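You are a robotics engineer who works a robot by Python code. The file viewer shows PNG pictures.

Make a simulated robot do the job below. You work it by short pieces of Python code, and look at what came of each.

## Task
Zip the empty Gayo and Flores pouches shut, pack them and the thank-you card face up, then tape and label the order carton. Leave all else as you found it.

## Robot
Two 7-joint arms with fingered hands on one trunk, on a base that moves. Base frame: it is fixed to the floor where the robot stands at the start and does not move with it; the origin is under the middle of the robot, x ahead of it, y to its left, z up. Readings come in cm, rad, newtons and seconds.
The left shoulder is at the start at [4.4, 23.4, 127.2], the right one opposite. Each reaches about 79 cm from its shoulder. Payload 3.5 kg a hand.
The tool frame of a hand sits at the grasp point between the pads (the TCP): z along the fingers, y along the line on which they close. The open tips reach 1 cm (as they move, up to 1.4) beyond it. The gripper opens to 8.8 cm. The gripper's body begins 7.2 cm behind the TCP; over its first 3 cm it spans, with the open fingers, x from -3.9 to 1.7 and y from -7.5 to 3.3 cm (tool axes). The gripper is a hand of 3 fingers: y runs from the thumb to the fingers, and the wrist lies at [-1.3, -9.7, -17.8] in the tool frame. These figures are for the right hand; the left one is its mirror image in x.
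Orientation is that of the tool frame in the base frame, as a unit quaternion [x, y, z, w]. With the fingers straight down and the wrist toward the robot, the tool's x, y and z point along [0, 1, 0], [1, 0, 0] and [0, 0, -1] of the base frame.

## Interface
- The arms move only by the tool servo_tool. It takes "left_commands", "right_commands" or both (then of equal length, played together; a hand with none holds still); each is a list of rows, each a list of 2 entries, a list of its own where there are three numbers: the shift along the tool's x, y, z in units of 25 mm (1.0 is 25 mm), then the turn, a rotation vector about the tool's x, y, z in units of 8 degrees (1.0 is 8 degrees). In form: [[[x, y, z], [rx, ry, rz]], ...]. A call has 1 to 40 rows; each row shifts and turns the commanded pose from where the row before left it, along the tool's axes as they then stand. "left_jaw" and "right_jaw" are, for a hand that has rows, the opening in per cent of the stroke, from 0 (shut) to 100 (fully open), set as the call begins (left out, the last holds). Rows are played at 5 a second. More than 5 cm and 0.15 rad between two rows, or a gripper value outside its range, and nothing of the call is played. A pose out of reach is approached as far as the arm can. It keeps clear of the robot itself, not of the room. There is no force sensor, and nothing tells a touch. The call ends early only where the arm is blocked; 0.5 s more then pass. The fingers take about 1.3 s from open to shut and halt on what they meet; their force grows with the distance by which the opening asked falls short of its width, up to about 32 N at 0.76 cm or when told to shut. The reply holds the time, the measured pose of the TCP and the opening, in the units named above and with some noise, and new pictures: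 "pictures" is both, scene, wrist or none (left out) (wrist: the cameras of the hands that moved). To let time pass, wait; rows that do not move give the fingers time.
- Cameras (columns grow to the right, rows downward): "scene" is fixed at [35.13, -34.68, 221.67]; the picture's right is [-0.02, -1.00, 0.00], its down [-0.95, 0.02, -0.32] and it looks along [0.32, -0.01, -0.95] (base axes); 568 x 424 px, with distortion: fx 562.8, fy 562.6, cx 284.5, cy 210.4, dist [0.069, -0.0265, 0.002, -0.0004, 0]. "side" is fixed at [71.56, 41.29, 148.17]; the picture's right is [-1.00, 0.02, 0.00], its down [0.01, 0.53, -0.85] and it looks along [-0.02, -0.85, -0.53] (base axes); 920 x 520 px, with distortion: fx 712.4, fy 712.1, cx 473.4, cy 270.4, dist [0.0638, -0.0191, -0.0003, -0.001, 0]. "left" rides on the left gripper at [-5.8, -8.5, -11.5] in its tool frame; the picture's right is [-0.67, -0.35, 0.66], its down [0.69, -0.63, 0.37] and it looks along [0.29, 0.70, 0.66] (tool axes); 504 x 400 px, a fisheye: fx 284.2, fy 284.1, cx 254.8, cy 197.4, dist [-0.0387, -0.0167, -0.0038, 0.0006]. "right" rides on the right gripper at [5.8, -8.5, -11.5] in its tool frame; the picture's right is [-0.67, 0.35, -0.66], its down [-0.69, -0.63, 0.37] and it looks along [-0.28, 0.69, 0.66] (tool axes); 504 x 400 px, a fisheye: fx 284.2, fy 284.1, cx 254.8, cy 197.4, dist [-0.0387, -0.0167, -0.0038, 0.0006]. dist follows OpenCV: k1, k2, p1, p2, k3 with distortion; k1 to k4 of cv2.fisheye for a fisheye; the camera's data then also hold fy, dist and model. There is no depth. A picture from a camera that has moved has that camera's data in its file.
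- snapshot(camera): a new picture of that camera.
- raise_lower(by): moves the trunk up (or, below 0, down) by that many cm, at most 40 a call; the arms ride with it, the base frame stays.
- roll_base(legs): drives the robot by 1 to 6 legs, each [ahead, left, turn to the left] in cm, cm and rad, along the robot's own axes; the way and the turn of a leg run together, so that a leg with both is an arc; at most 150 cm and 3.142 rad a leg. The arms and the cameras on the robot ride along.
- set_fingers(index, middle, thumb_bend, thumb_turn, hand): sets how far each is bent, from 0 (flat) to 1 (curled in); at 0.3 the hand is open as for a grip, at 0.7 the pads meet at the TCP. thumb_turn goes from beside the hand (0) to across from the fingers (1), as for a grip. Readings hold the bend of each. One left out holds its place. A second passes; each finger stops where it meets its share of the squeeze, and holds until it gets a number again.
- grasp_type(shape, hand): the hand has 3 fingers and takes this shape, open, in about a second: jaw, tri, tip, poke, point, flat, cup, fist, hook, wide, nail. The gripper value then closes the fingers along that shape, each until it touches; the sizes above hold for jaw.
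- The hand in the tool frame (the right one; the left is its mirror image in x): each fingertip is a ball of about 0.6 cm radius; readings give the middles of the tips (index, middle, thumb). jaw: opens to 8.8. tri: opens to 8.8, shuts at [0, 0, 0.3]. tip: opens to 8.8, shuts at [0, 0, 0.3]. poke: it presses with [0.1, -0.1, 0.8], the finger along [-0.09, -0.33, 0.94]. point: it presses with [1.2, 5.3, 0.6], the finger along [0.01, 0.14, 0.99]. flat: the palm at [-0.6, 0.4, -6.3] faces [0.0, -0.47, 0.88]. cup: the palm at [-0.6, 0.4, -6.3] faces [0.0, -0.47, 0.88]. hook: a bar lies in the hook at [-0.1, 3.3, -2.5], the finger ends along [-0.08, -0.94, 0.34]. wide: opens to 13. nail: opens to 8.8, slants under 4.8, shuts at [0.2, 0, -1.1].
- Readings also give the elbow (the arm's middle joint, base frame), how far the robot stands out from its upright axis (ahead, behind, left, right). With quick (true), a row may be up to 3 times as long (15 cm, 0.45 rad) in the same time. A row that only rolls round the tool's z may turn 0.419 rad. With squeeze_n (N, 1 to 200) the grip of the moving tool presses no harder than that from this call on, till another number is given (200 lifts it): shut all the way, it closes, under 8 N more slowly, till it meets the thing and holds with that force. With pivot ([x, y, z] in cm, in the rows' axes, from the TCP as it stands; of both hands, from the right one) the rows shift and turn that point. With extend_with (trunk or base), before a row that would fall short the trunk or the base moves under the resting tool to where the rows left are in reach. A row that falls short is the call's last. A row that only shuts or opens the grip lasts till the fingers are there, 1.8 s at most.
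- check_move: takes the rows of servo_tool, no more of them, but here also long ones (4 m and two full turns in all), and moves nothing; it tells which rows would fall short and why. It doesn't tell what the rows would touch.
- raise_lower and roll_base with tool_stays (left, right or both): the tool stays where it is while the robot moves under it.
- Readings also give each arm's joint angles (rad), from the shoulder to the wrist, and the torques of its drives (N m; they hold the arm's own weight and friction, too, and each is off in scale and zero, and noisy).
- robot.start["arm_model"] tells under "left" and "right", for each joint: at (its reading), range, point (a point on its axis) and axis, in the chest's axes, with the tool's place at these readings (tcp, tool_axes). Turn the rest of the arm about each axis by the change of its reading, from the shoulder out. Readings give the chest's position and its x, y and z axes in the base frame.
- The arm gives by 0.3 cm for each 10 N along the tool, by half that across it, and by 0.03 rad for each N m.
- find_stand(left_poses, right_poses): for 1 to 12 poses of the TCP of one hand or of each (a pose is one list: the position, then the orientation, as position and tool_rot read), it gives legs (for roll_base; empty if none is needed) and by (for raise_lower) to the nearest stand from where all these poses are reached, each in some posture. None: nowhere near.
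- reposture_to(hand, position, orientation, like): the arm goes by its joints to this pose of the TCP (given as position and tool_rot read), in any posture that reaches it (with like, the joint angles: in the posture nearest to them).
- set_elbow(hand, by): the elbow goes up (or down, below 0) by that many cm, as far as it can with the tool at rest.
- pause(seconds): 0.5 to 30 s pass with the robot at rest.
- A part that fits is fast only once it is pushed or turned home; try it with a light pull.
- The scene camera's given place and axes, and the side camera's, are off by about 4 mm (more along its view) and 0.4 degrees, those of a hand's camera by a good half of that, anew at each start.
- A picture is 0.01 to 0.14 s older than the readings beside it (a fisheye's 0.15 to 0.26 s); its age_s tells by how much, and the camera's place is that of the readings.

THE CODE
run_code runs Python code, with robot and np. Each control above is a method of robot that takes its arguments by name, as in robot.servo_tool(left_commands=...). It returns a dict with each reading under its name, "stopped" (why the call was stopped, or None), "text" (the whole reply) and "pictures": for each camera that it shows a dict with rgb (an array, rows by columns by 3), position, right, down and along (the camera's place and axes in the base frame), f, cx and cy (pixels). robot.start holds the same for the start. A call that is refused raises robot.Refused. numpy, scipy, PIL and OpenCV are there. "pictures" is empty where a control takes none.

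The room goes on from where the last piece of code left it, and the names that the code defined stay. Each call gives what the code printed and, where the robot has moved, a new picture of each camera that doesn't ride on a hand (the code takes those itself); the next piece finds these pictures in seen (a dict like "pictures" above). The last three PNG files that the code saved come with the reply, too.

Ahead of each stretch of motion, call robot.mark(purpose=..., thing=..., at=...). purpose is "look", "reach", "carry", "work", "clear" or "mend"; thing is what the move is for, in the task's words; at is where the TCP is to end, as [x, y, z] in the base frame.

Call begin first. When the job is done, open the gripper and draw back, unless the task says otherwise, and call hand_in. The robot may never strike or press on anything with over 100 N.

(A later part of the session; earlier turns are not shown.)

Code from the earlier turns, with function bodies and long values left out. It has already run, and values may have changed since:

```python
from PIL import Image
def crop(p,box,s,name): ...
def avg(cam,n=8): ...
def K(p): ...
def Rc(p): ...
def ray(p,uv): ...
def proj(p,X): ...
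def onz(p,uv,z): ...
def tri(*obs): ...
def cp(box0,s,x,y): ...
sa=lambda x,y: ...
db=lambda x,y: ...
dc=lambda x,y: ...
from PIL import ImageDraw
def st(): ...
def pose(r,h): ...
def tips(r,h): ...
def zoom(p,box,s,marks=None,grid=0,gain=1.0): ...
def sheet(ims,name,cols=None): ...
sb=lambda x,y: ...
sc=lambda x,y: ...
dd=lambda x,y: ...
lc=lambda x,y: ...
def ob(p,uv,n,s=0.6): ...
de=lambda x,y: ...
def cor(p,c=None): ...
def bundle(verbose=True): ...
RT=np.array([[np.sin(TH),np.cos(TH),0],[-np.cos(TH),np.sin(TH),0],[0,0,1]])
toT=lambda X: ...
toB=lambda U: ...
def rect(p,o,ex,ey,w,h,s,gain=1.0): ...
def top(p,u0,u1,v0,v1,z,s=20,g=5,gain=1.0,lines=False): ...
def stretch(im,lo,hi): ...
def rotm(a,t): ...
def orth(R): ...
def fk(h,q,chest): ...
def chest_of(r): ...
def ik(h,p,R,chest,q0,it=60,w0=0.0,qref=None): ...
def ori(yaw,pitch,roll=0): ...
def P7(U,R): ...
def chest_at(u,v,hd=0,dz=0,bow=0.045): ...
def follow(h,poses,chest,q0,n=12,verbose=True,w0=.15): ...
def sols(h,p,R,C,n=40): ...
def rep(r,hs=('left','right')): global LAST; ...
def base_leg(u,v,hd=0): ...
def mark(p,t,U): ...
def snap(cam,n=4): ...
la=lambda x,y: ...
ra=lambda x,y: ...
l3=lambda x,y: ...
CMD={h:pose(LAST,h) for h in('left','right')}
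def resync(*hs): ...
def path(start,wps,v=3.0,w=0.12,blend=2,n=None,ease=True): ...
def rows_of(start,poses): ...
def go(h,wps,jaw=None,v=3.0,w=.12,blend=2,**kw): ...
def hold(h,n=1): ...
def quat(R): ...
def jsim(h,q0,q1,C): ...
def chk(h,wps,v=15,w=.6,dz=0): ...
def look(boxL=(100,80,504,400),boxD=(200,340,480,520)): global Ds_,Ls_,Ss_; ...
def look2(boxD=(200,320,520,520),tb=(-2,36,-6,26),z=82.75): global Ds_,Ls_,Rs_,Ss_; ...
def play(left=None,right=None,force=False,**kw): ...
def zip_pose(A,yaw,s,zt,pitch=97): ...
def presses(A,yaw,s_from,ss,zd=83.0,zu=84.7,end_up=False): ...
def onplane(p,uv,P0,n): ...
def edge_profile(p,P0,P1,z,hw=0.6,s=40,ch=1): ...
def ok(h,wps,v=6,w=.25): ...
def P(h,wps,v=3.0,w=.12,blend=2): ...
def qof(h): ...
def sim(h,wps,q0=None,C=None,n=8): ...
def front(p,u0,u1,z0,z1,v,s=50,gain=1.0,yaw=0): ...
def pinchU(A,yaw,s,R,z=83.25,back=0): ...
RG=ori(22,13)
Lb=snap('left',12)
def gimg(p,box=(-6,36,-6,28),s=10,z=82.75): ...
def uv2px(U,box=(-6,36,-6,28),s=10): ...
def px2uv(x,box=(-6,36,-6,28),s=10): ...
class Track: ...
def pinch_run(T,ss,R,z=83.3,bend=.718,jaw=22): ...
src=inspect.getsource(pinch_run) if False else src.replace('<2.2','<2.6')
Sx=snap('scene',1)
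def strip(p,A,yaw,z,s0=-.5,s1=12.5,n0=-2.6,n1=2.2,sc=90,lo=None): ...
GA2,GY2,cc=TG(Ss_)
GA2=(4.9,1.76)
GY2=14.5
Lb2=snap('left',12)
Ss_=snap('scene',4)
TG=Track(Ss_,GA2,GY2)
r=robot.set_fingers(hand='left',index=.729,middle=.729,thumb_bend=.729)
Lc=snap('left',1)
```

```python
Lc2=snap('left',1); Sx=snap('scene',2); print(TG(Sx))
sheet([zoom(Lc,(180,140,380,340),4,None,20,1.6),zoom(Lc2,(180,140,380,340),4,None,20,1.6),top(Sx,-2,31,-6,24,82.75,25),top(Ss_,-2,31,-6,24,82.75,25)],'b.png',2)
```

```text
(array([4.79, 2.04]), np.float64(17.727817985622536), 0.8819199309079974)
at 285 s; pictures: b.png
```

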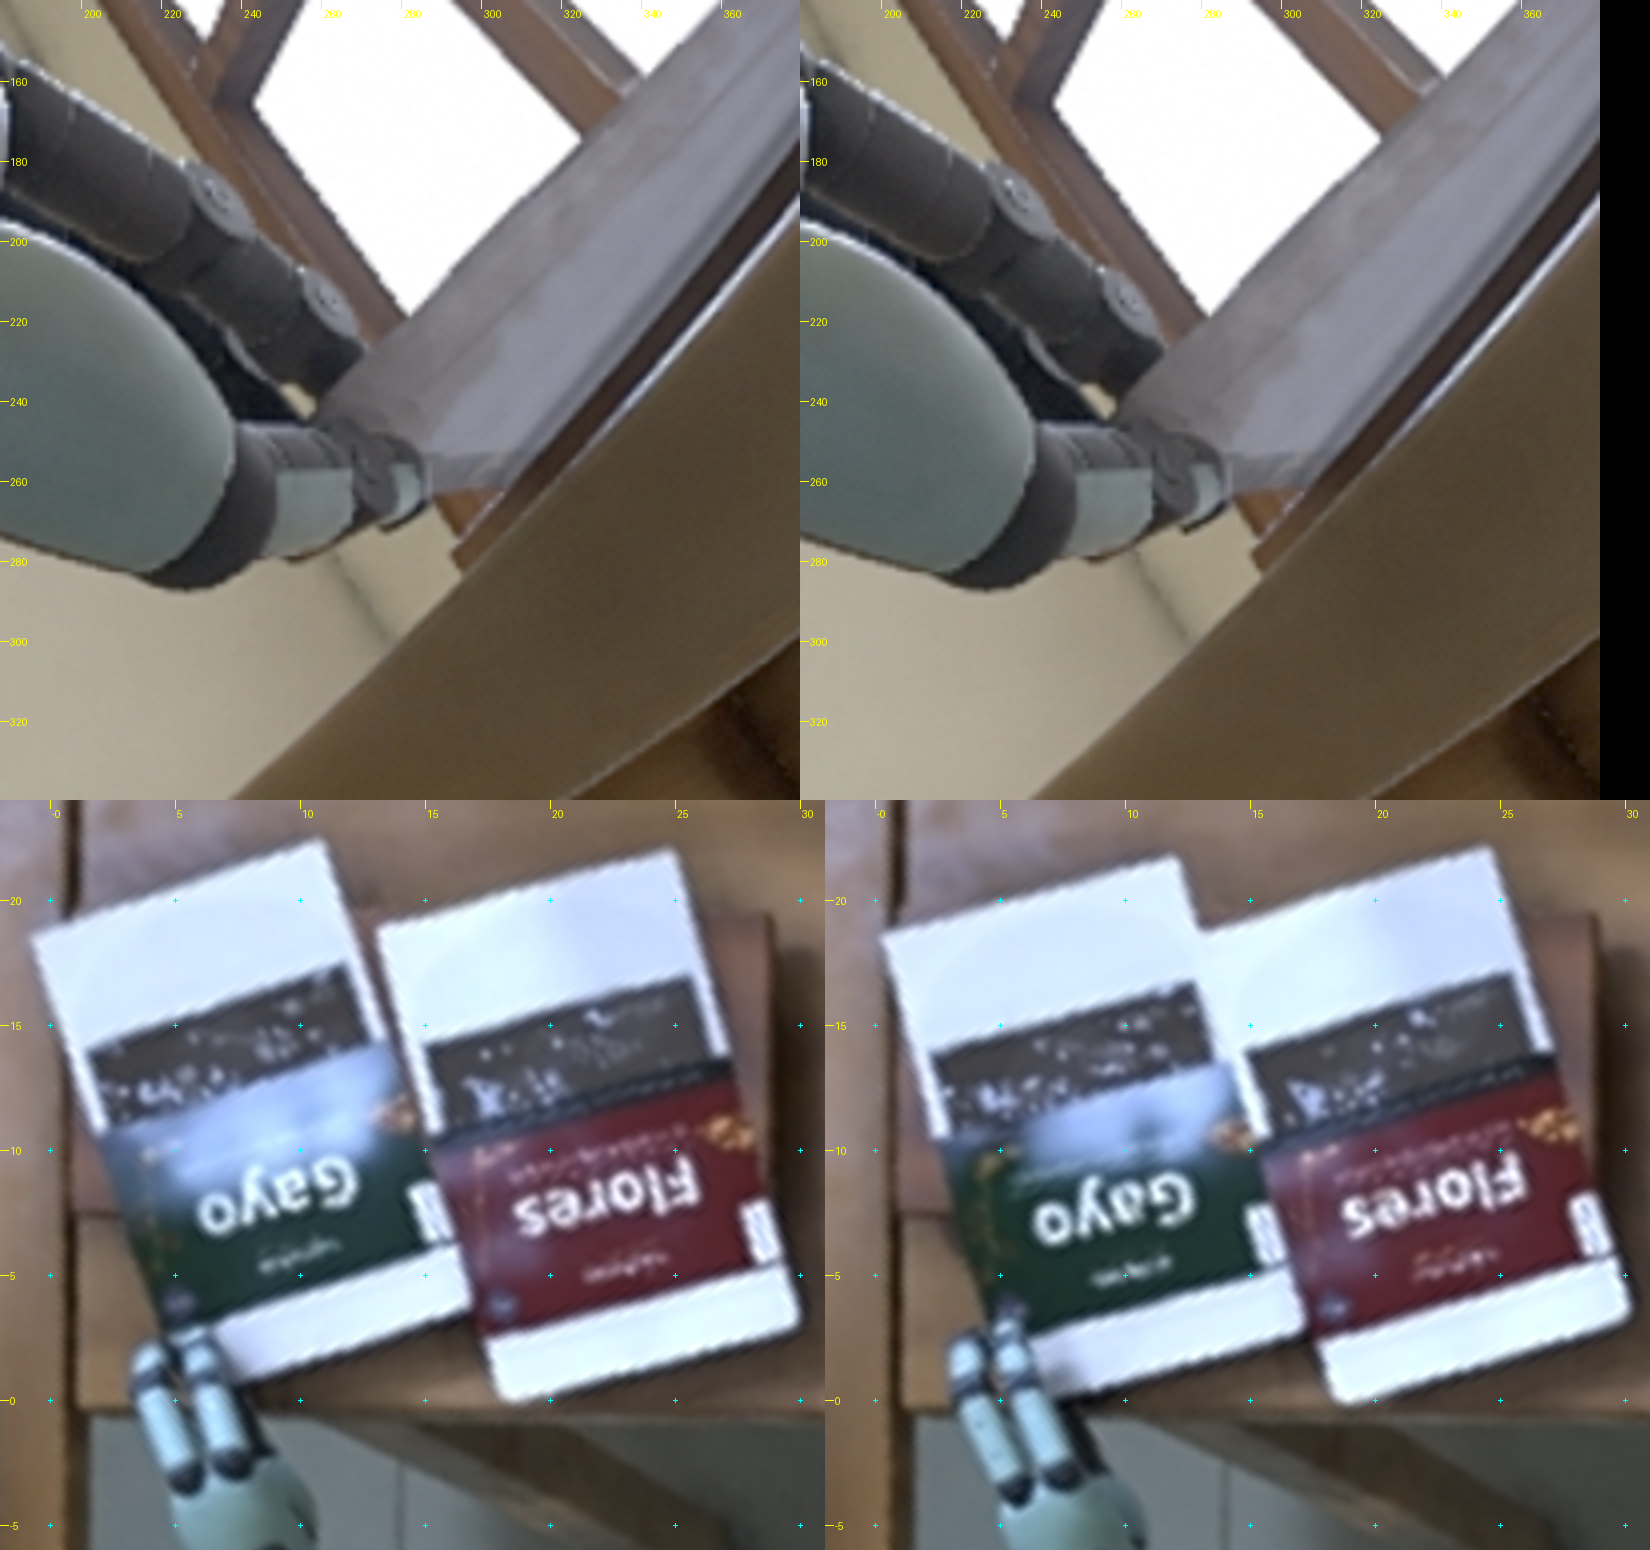

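```python
U=toT(CMD['left'][0])
r=go('left',[(U+[-1.4,-.9,0.05],ori(23,13))],v=.8,blend=1)
Ss_=snap('scene',3); Ds_=snap('side',1)
sheet([top(Ss_,-4,31,-4,24,82.6,45)],'b.png',1)
```

```text
t 288.5 stopped: None
  left tcp [ 4.71  0.86 83.16] z [-0.38  0.9  -0.23] y [-0.09  0.21  0.97] w 0.0 bend [0.71, 0.71, 0.7, 1.0] 
     q [-0.28  1.02 -0.61  1.77 -1.11 -1.76  3.02] elb [  2. -35.  99.]
   off left [ 0.16 -0.05 -0.21] [-0.24  0.02 -0.21]
at 289 s; pictures: scene, side, b.png
```

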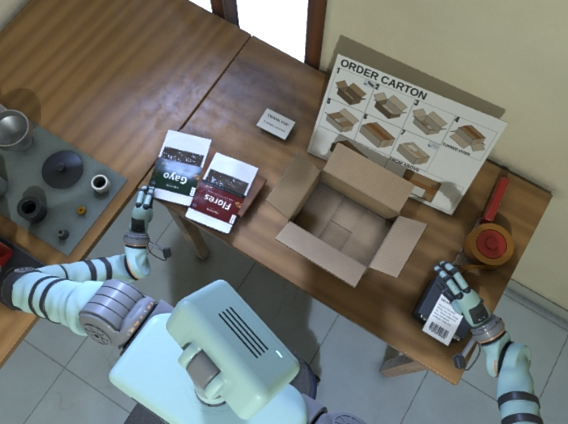

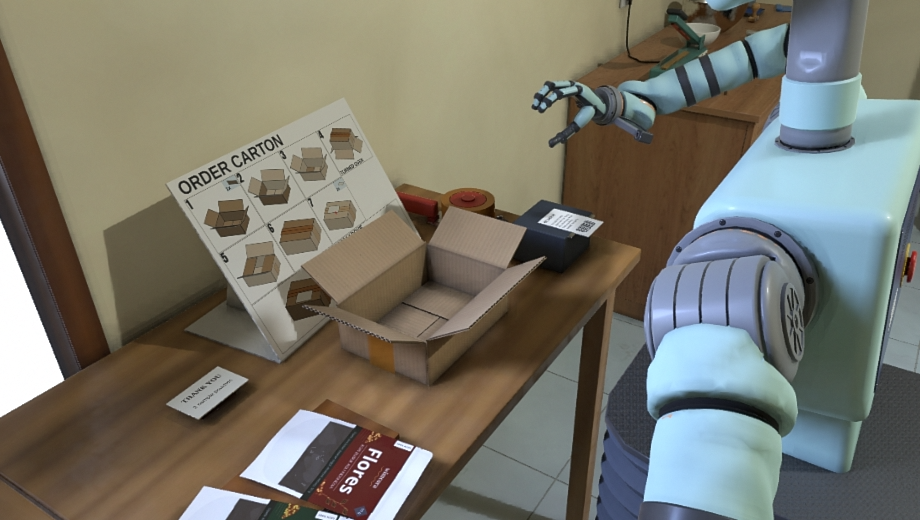

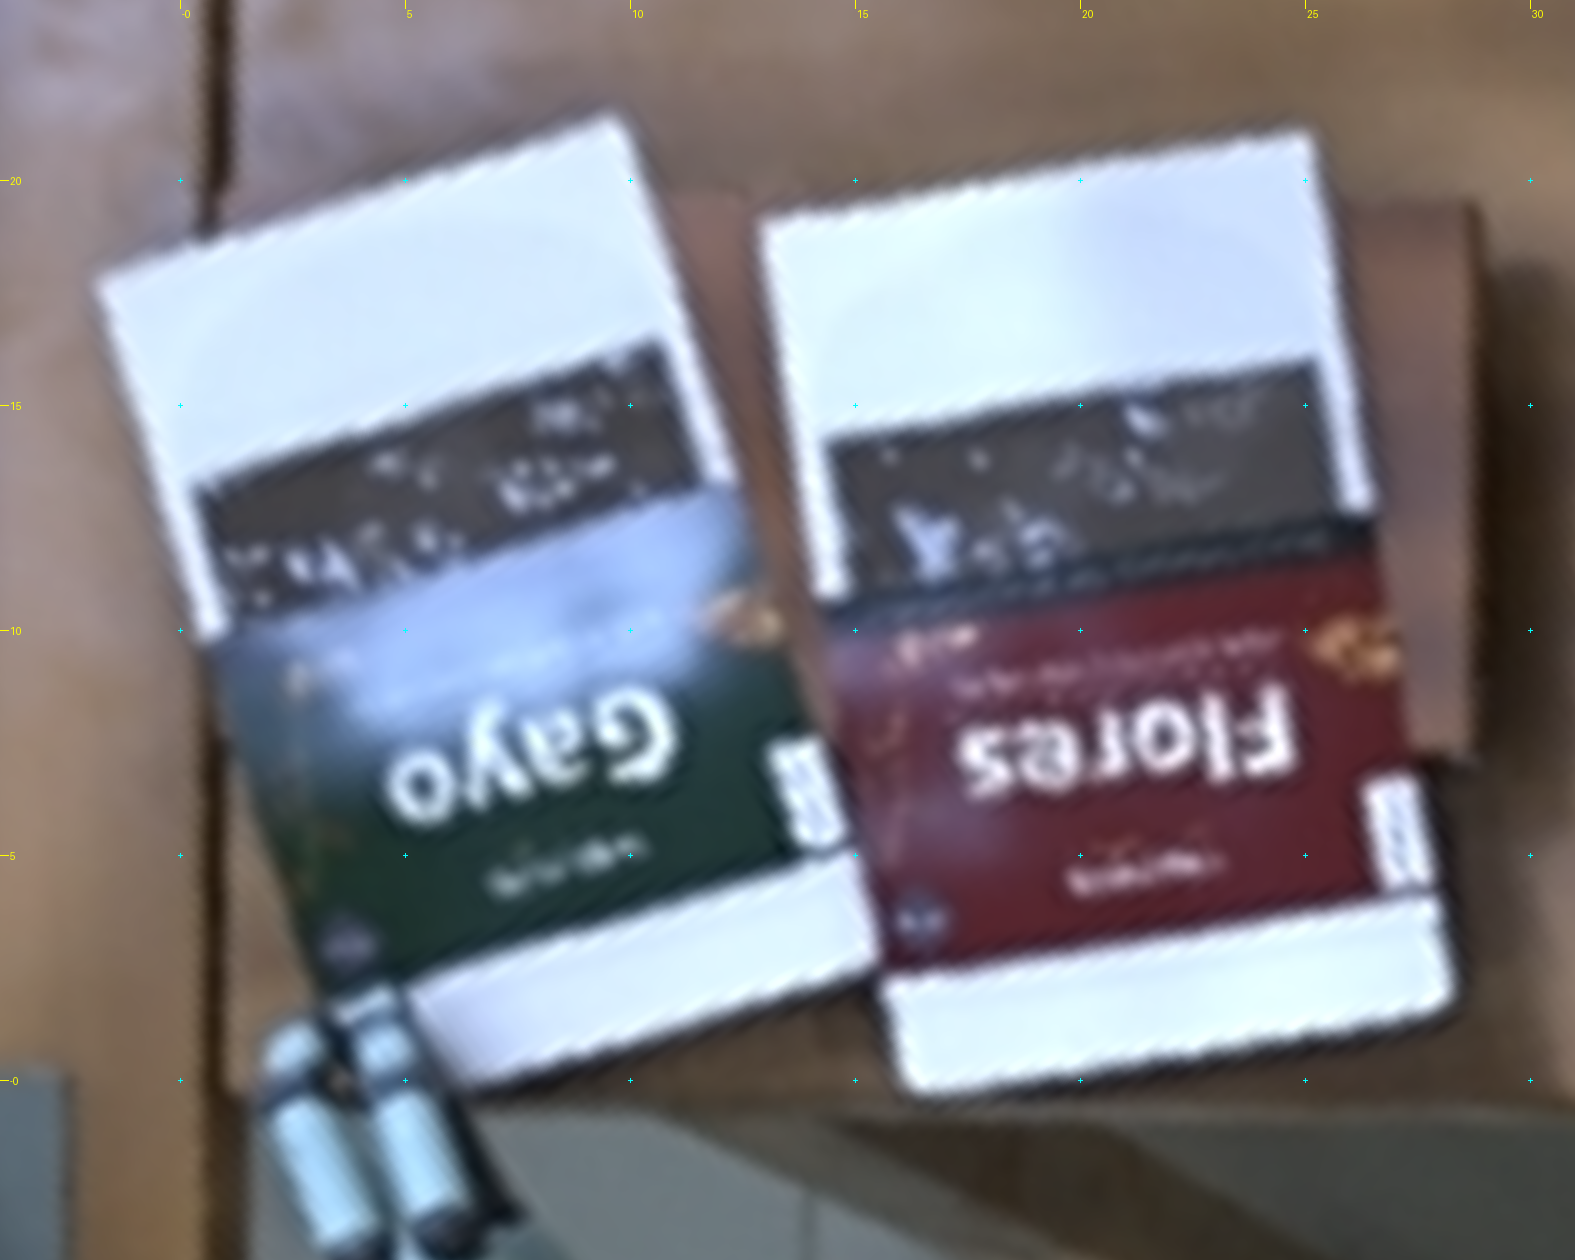

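```python
TG=Track(Ss_,(3.67,0.8),18.5)
src=src.replace('cc>.9','cc>.85'); exec(src)
r=pinch_run(TG,[2.35,3.55],ori(23,13),z=83.25,bend=.729)
Lc=snap('left',1)
r=pinch_run(TG,[4.75,5.95],ori(22,13),z=83.25,bend=.729)
Lc2=snap('left',1); Sx=snap('scene',1)
sheet([zoom(Lc,(180,140,380,340),4,None,20,1.6),zoom(Lc2,(180,140,380,340),4,None,20,1.6),top(Sx,-2,31,-6,24,82.75,25)],'b.png',2)
```

```text
s 2.4 A [3.61 0.72] yaw 18.5 cc 0.986 w 2.08 bend [0.71, 0.72, 0.68] s [2.95 1.47 2.65] n [ 0.11 -0.23 -0.19] z [83.55 83.47 82.23] t 294.9
s 3.5 A [3.8  0.73] yaw 17.7 cc 0.987 w 2.06 bend [0.7, 0.72, 0.69] s [4.09 2.76 3.73] n [ 0.37 -0.06 -0.01] z [83.59 83.32 82.29] t 296.8
s 4.8 A [3.86 0.71] yaw 20.3 cc 0.972 w 1.93 bend [0.71, 0.71, 0.69] s [5.33 3.81 4.69] n [0.4  0.15 0.18] z [83.56 83.53 82.27] t 299.0
s 6.0 A [3.93 0.68] yaw 21.7 cc 0.978 w 1.95 bend [0.71, 0.71, 0.7] s [6.34 4.82 5.94] n [0.36 0.27 0.22] z [83.64 83.59 82.31] t 301.0
at 301 s; pictures: scene, side, b.png
```

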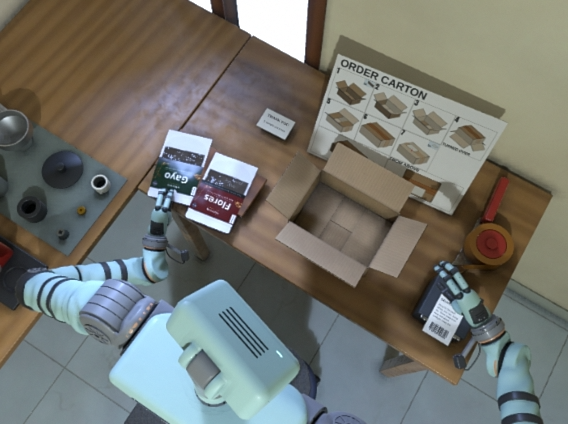

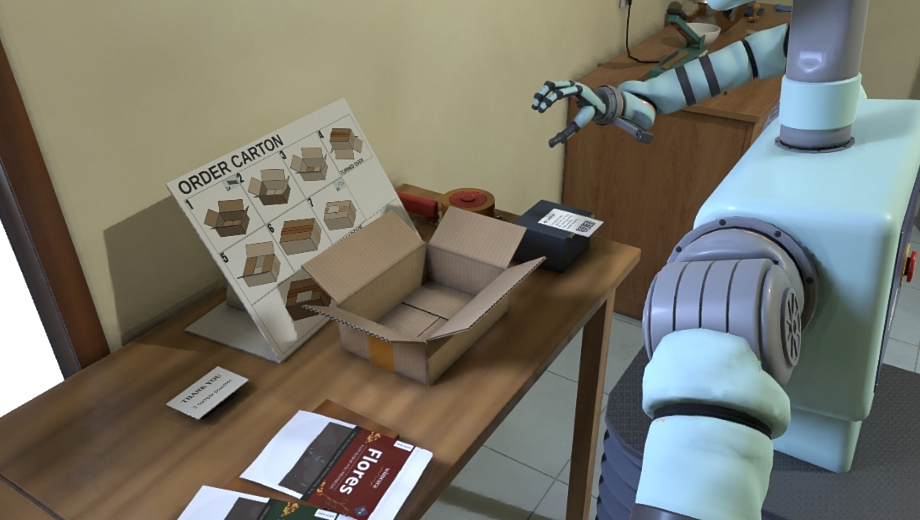

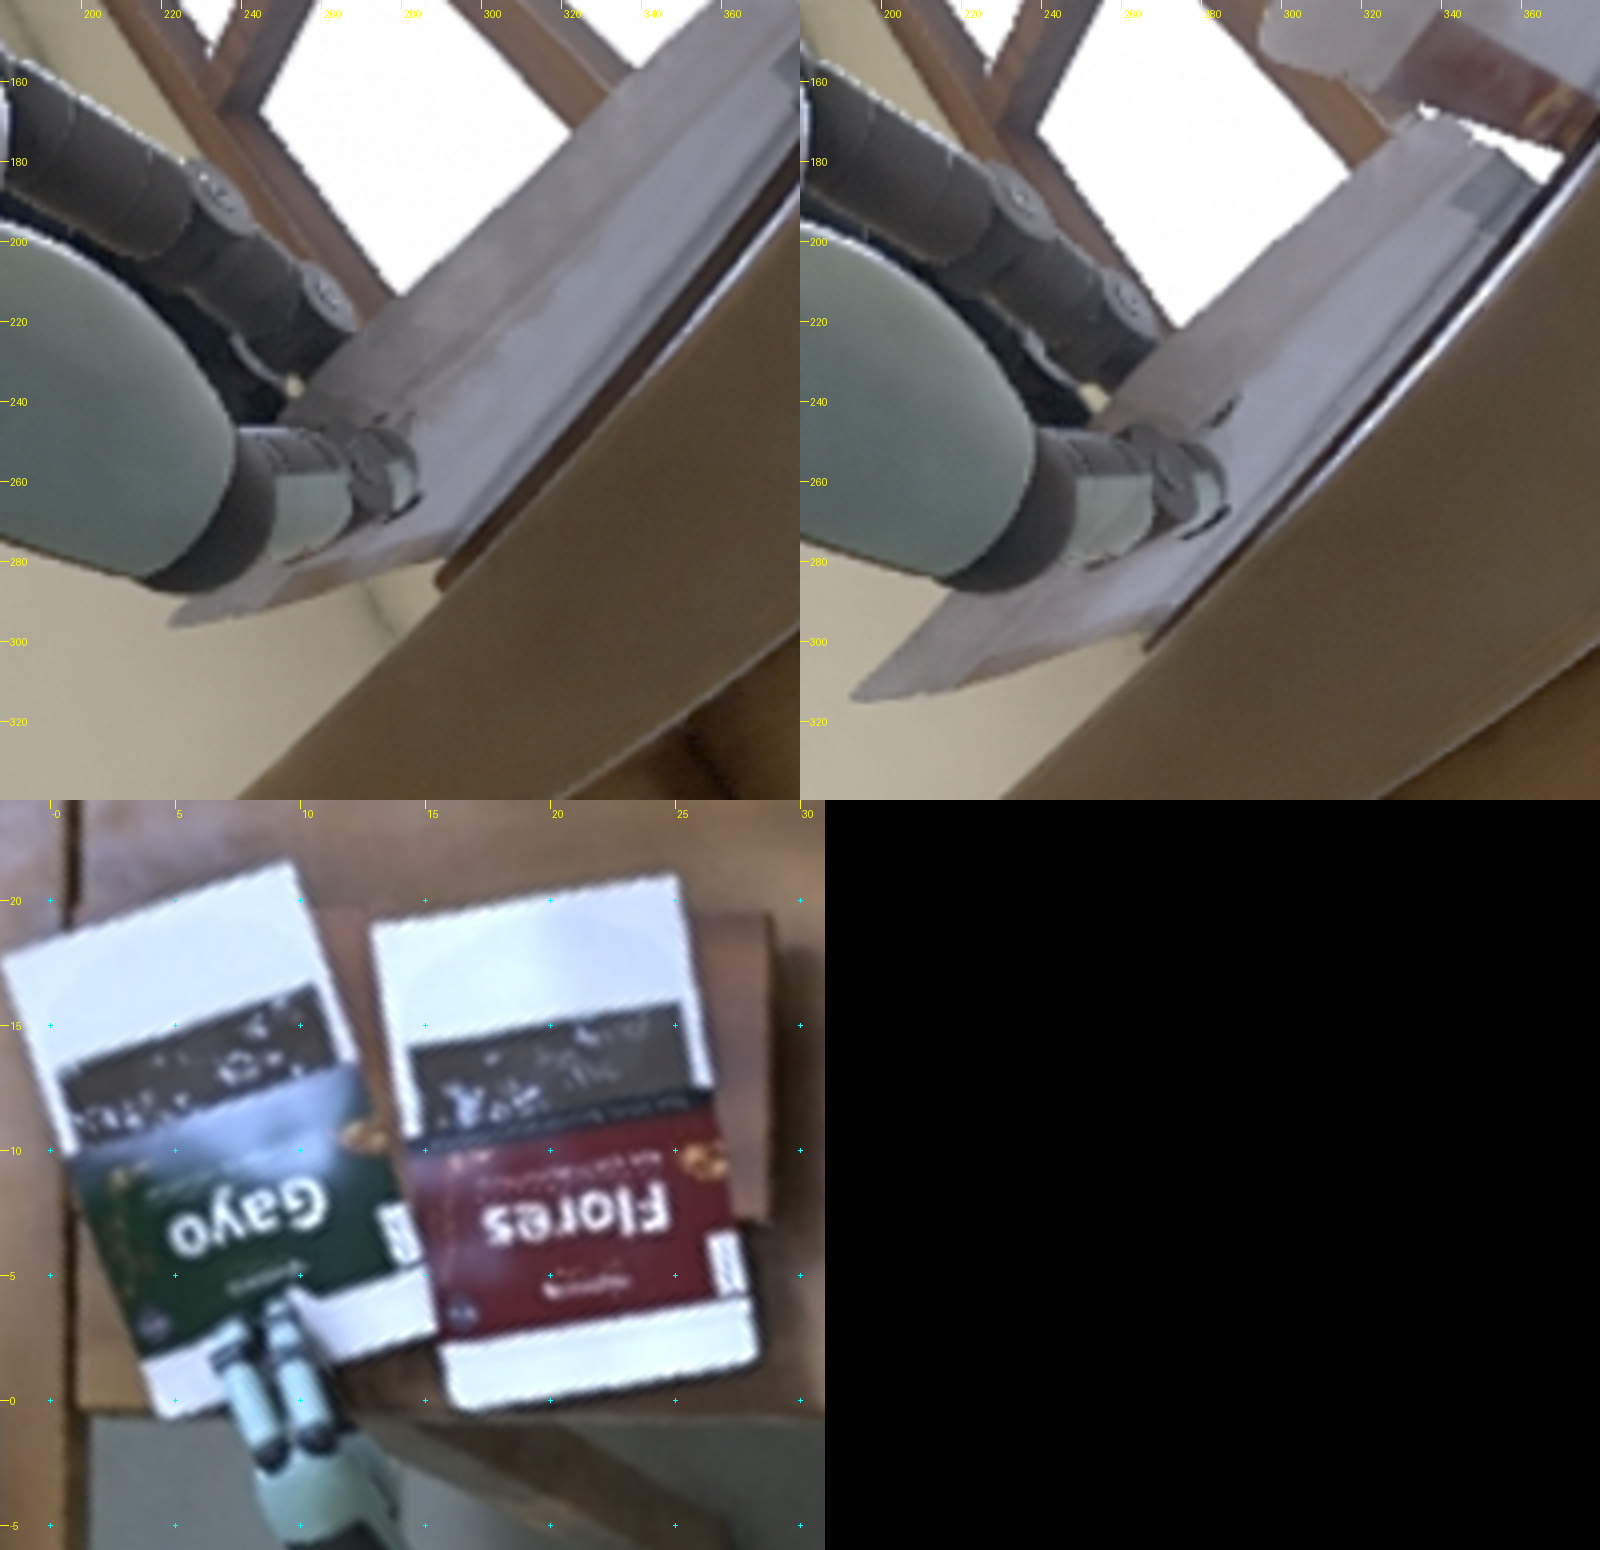

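```python
src=src.replace('np.array([.12,-.04,0])','np.array([.08,.08,0])'); exec(src)
r=pinch_run(TG,[7.15,8.35,9.55,10.75],ori(20,13),z=83.35,bend=.729)
Lc2=snap('left',1); Sx=snap('scene',2)
sheet([zoom(Lc2,(180,100,420,340),4,None,20,1.6),top(Sx,-2,31,-6,24,82.75,30)],'b.png',2)
```

```text
s 7.2 A [3.54 2.16] yaw 5.3 cc 0.919 w 2.12 bend [0.7, 0.72, 0.69] s [7.78 6.28 7.29] n [ 0.24 -0.27 -0.09] z [83.76 83.54 82.49] t 306.1
s 8.3 A [4.03 0.99] yaw 14.3 cc 0.932 w 1.89 bend [0.71, 0.72, 0.7] s [8.82 7.44 8.5 ] n [ 0.18 -0.17 -0.02] z [83.79 83.56 82.44] t 308.5
s 9.6 A [4.2  0.62] yaw 16.4 cc 0.957 w 2.21 bend [0.71, 0.71, 0.7] s [10.06  8.63  9.68] n [-0.06 -0.21 -0.16] z [83.84 83.77 82.64] t 310.7
s 10.8 A [4.53 0.26] yaw 18.7 cc 0.971 w 2.01 bend [0.7, 0.71, 0.68] s [11.28  9.91 10.87] n [ 0.07 -0.21 -0.28] z [83.81 83.68 82.62] t 312.7
at 313 s; pictures: scene, side, b.png
```

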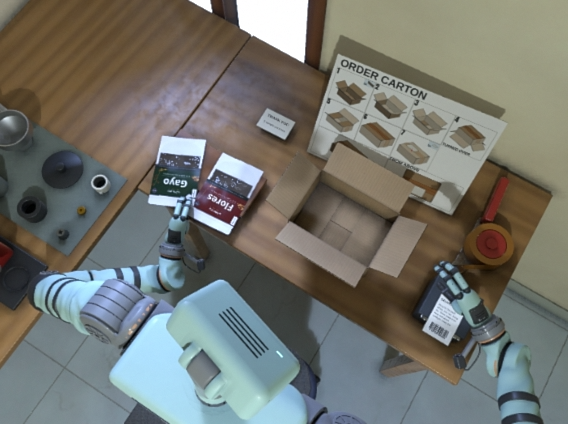

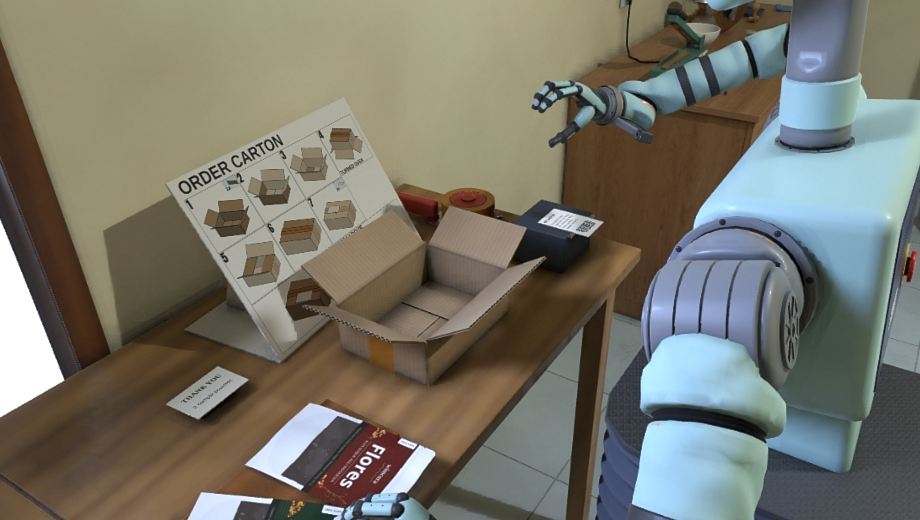

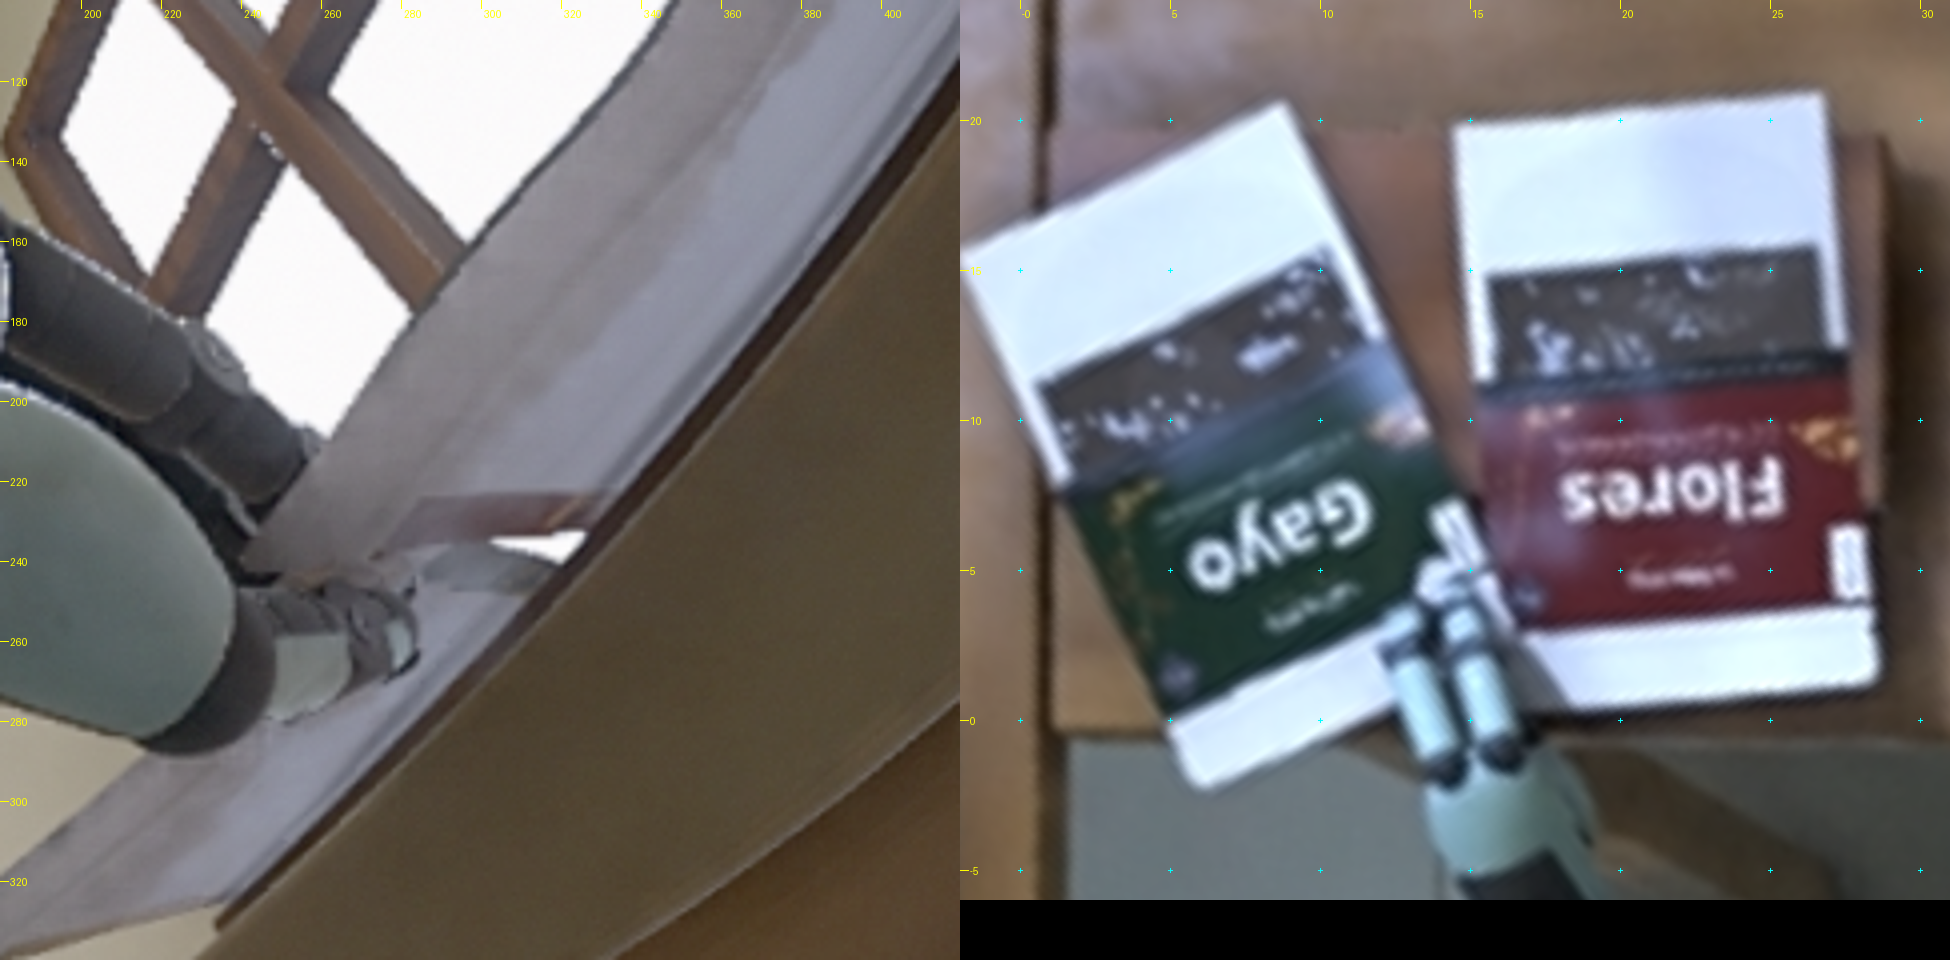

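```python
r=play(left=hold('left',2),lj=24,quiet=True)
Ss_=snap('scene',4); Ds_=snap('side',4); Lf1=snap('left',6)
sheet([top(Ss_,-2,31,-3,11,82.7,45),top(Ds_,-2,31,-3,11,82.7,45)],'b.png',1)
zoom(Lf1,(200,0,504,340),4,None,20,1.6).save('c.png')
```

```text
at 316 s; pictures: scene, side, b.png, c.png
```

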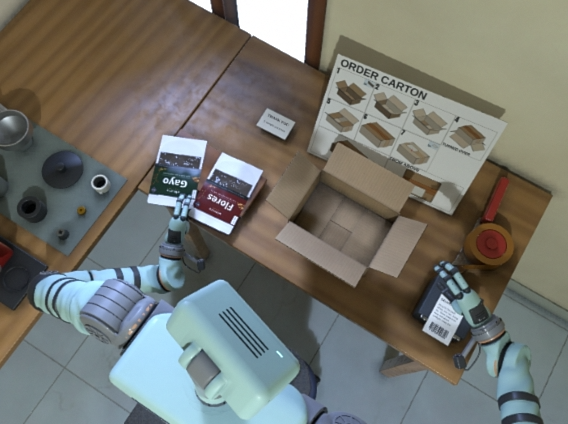

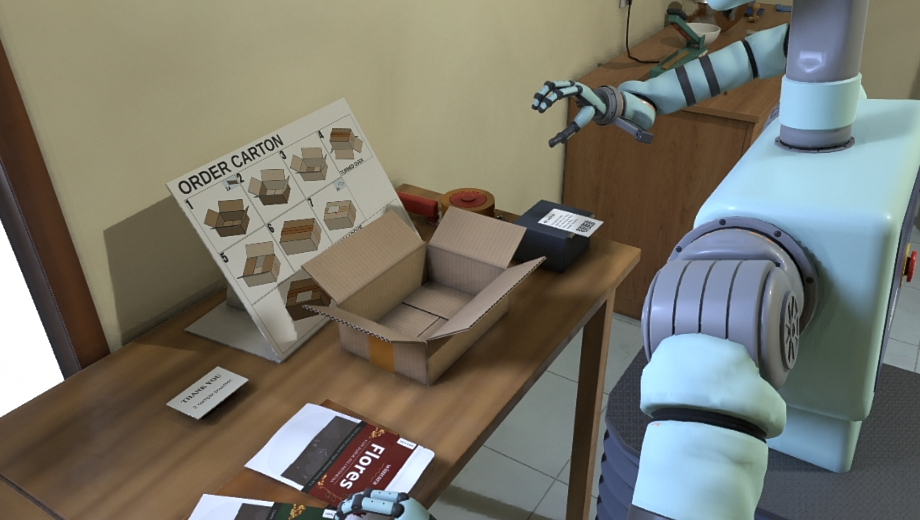

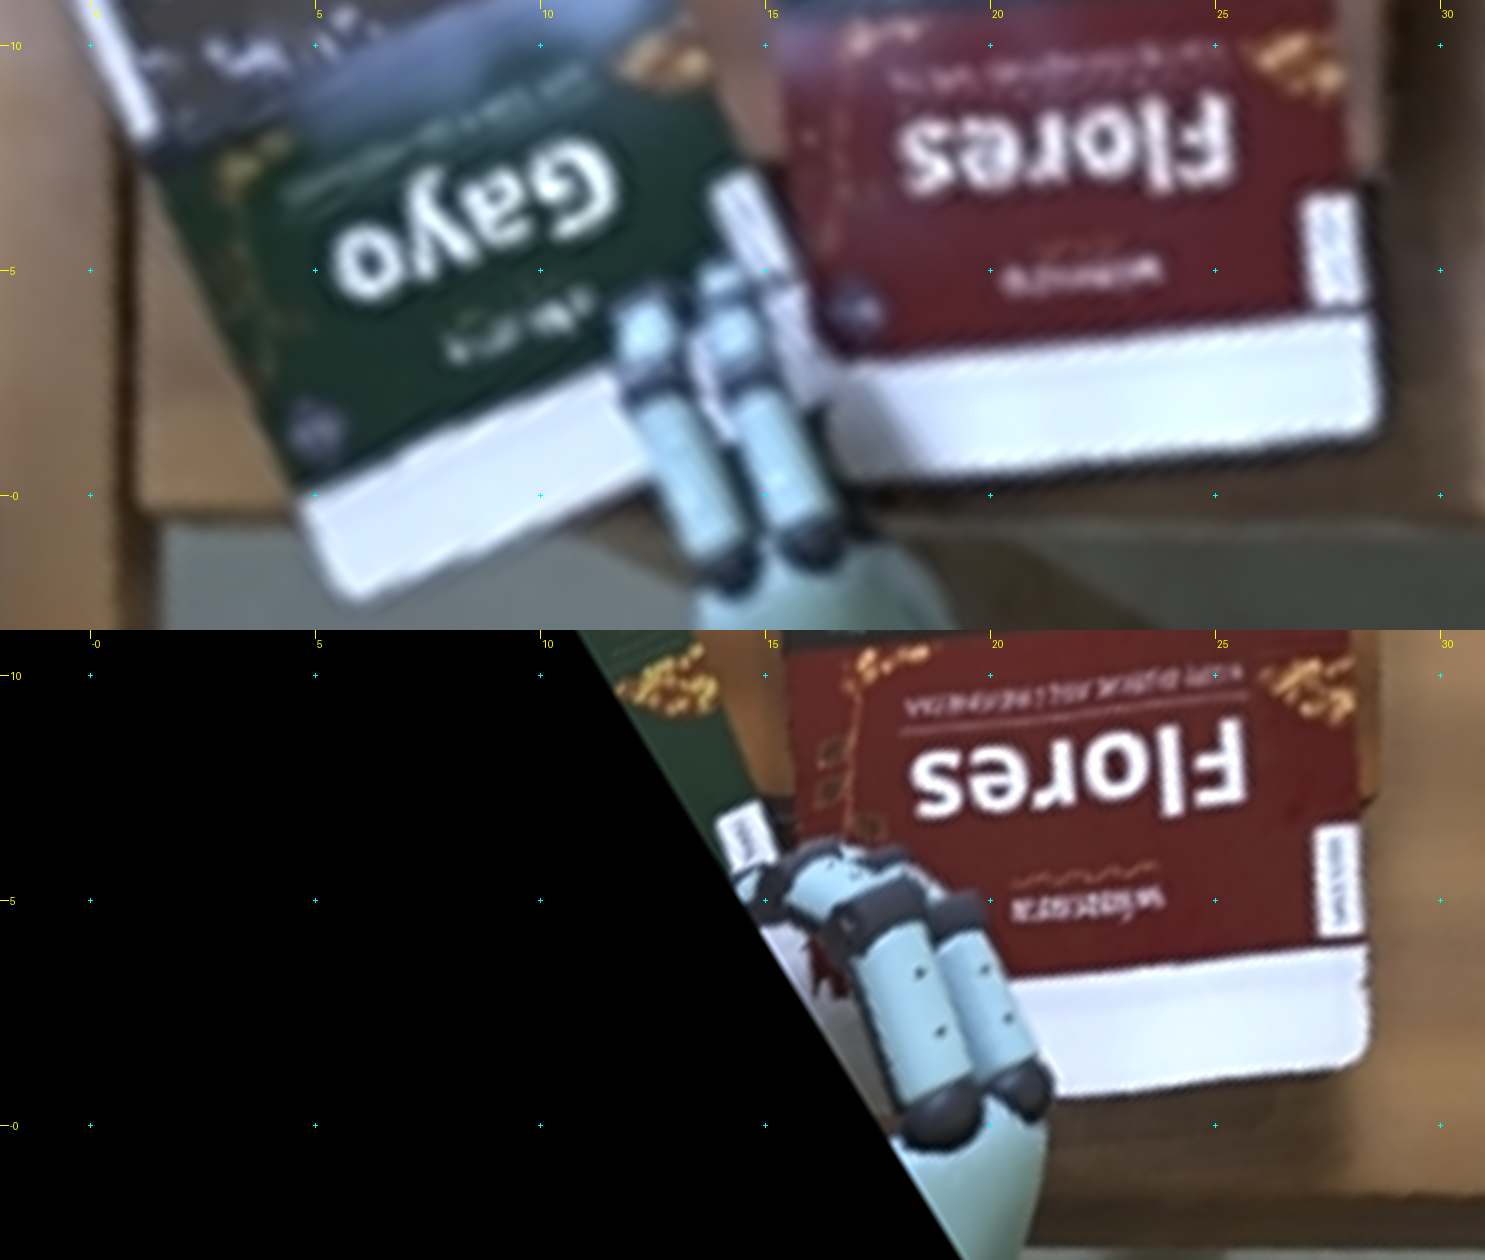

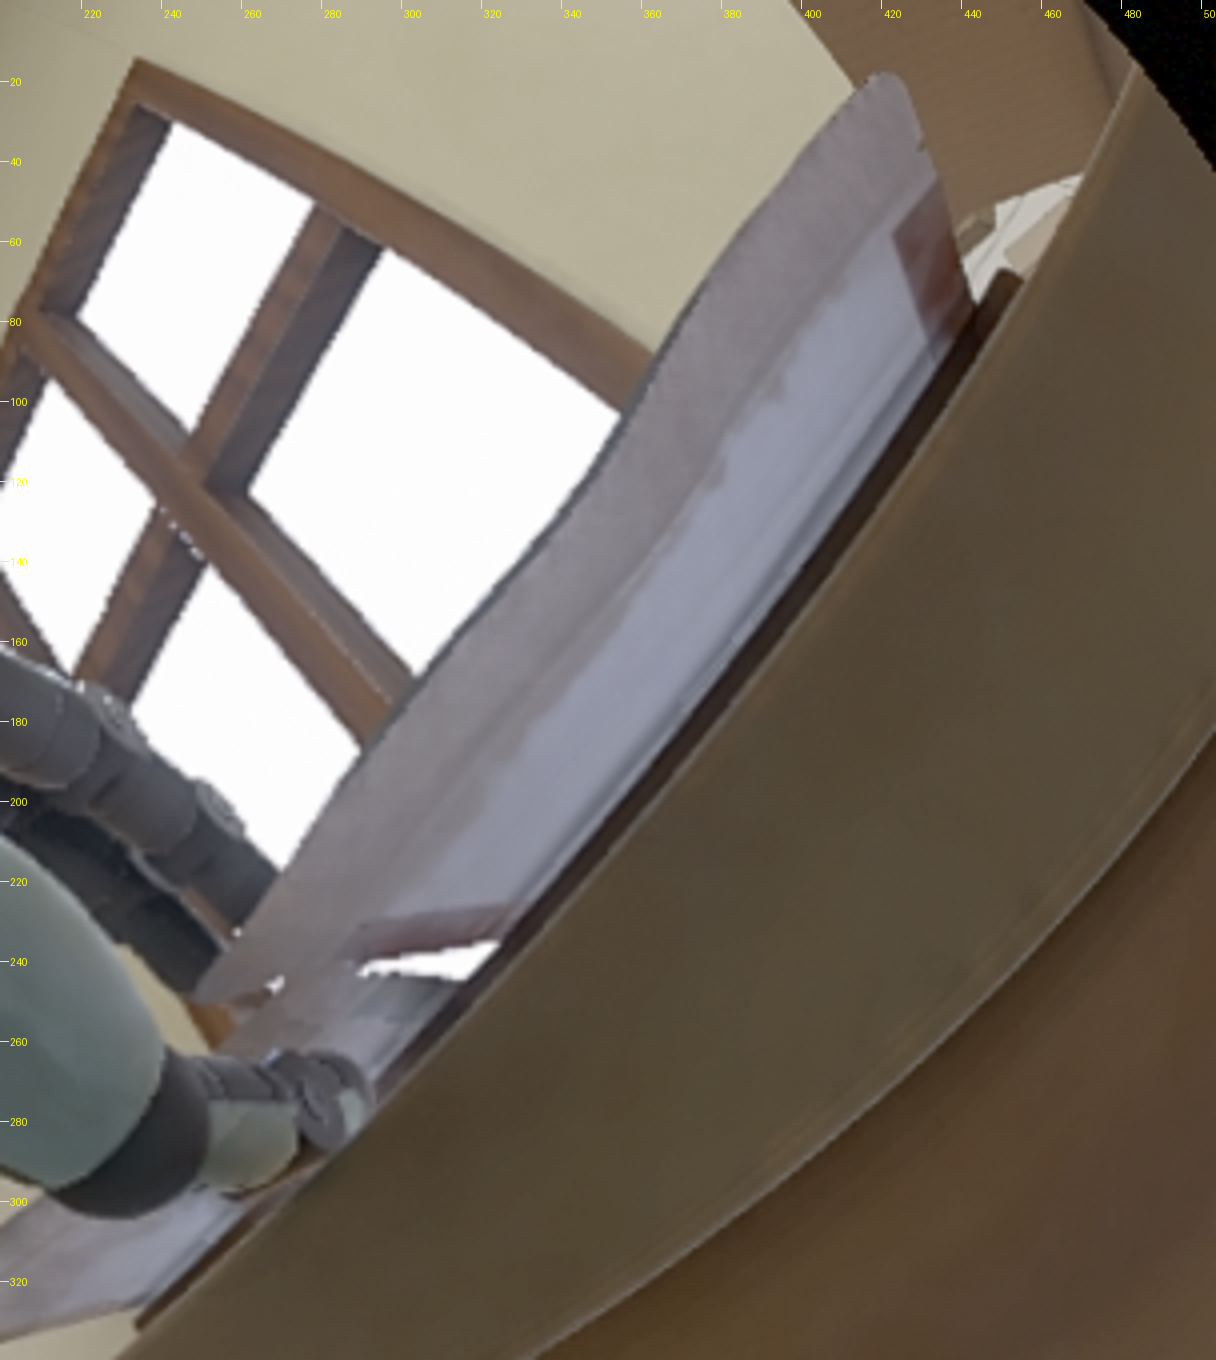

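```python
FA=(16.25,2.45); FY=5.2; TF=Track(Ss_,FA,FY,4.5)
src=src.replace('np.array([.08,.08,0])','np.array([.1,.03,0])').replace('<2.6','<3.4'); exec(src)
mark('work','Flores pouch zip',[27,3.3,83.3])
r=pinch_run(TF,[1.2],ori(14,13),z=83.3,bend=.729)
r=pinch_run(TF,[2.4,3.6,4.8,6.0,7.2,8.4,9.6,10.8],ori(10,13),z=83.3,bend=.729)
r=play(left=hold('left',2),lj=24,quiet=True)
look2(tb=(-4,31,-6,24),boxD=(160,380,480,520))
```

```text
s 1.2 A [16.25  2.45] yaw 5.2 cc 1.000 w 1.95 bend [0.71, 0.71, 0.7] s [1.66 0.18 1.26] n [ 0.21 -0.06 -0.05] z [83.6  83.61 82.32] t 318.1
s 2.4 A [16.33  2.45] yaw 6.6 cc 0.994 w 1.95 bend [0.71, 0.71, 0.7] s [3.08 1.56 2.63] n [ 0.17 -0.03 -0.02] z [83.5  83.55 82.2 ] t 320.3
s 3.6 A [16.36  2.42] yaw 2.9 cc 0.975 w 1.95 bend [0.7, 0.72, 0.68] s [3.91 2.57 3.62] n [ 0.36 -0.1  -0.05] z [84.01 83.68 82.69] t 322.3
s 4.8 A [16.42  2.65] yaw -4.5 cc 0.946 w 1.97 bend [0.71, 0.71, 0.69] s [5.26 4.   4.82] n [ 0.2  -0.34 -0.19] z [83.76 83.56 82.44] t 324.6
s 6.0 A [16.68  3.79] yaw -19.1 cc 0.959 w 2.04 bend [0.7, 0.71, 0.69] s [6.31 5.16 6.13] n [ 0.32 -0.56 -0.26] z [83.77 83.64 82.58] t 327.1
s 7.2 A [16.8   3.71] yaw -18.9 cc 0.928 w 2.02 bend [0.7, 0.72, 0.69] s [7.67 6.58 7.38] n [ 0.19 -0.66 -0.38] z [83.56 83.38 82.33] t 329.2
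s 8.4 A [16.95  3.42] yaw -16.9 cc 0.933 w 2.03 bend [0.71, 0.72, 0.69] s [8.78 7.79 8.64] n [-0.   -0.69 -0.33] z [83.47 83.39 82.4 ] t 331.2
s 9.6 A [17.27  3.34] yaw -15.5 cc 0.959 w 1.81 bend [0.7, 0.71, 0.69] s [10.16  8.95  9.94] n [ 0.34 -0.59 -0.25] z [83.66 83.56 82.45] t 333.4
s 10.8 A [17.47  3.1 ] yaw -14.9 cc 0.960 w 1.85 bend [0.71, 0.71, 0.7] s [11.4  10.21 10.98] n [ 0.31 -0.45 -0.19] z [83.73 83.48 82.56] t 335.3
at 337 s; pictures: scene, side, a.png
```

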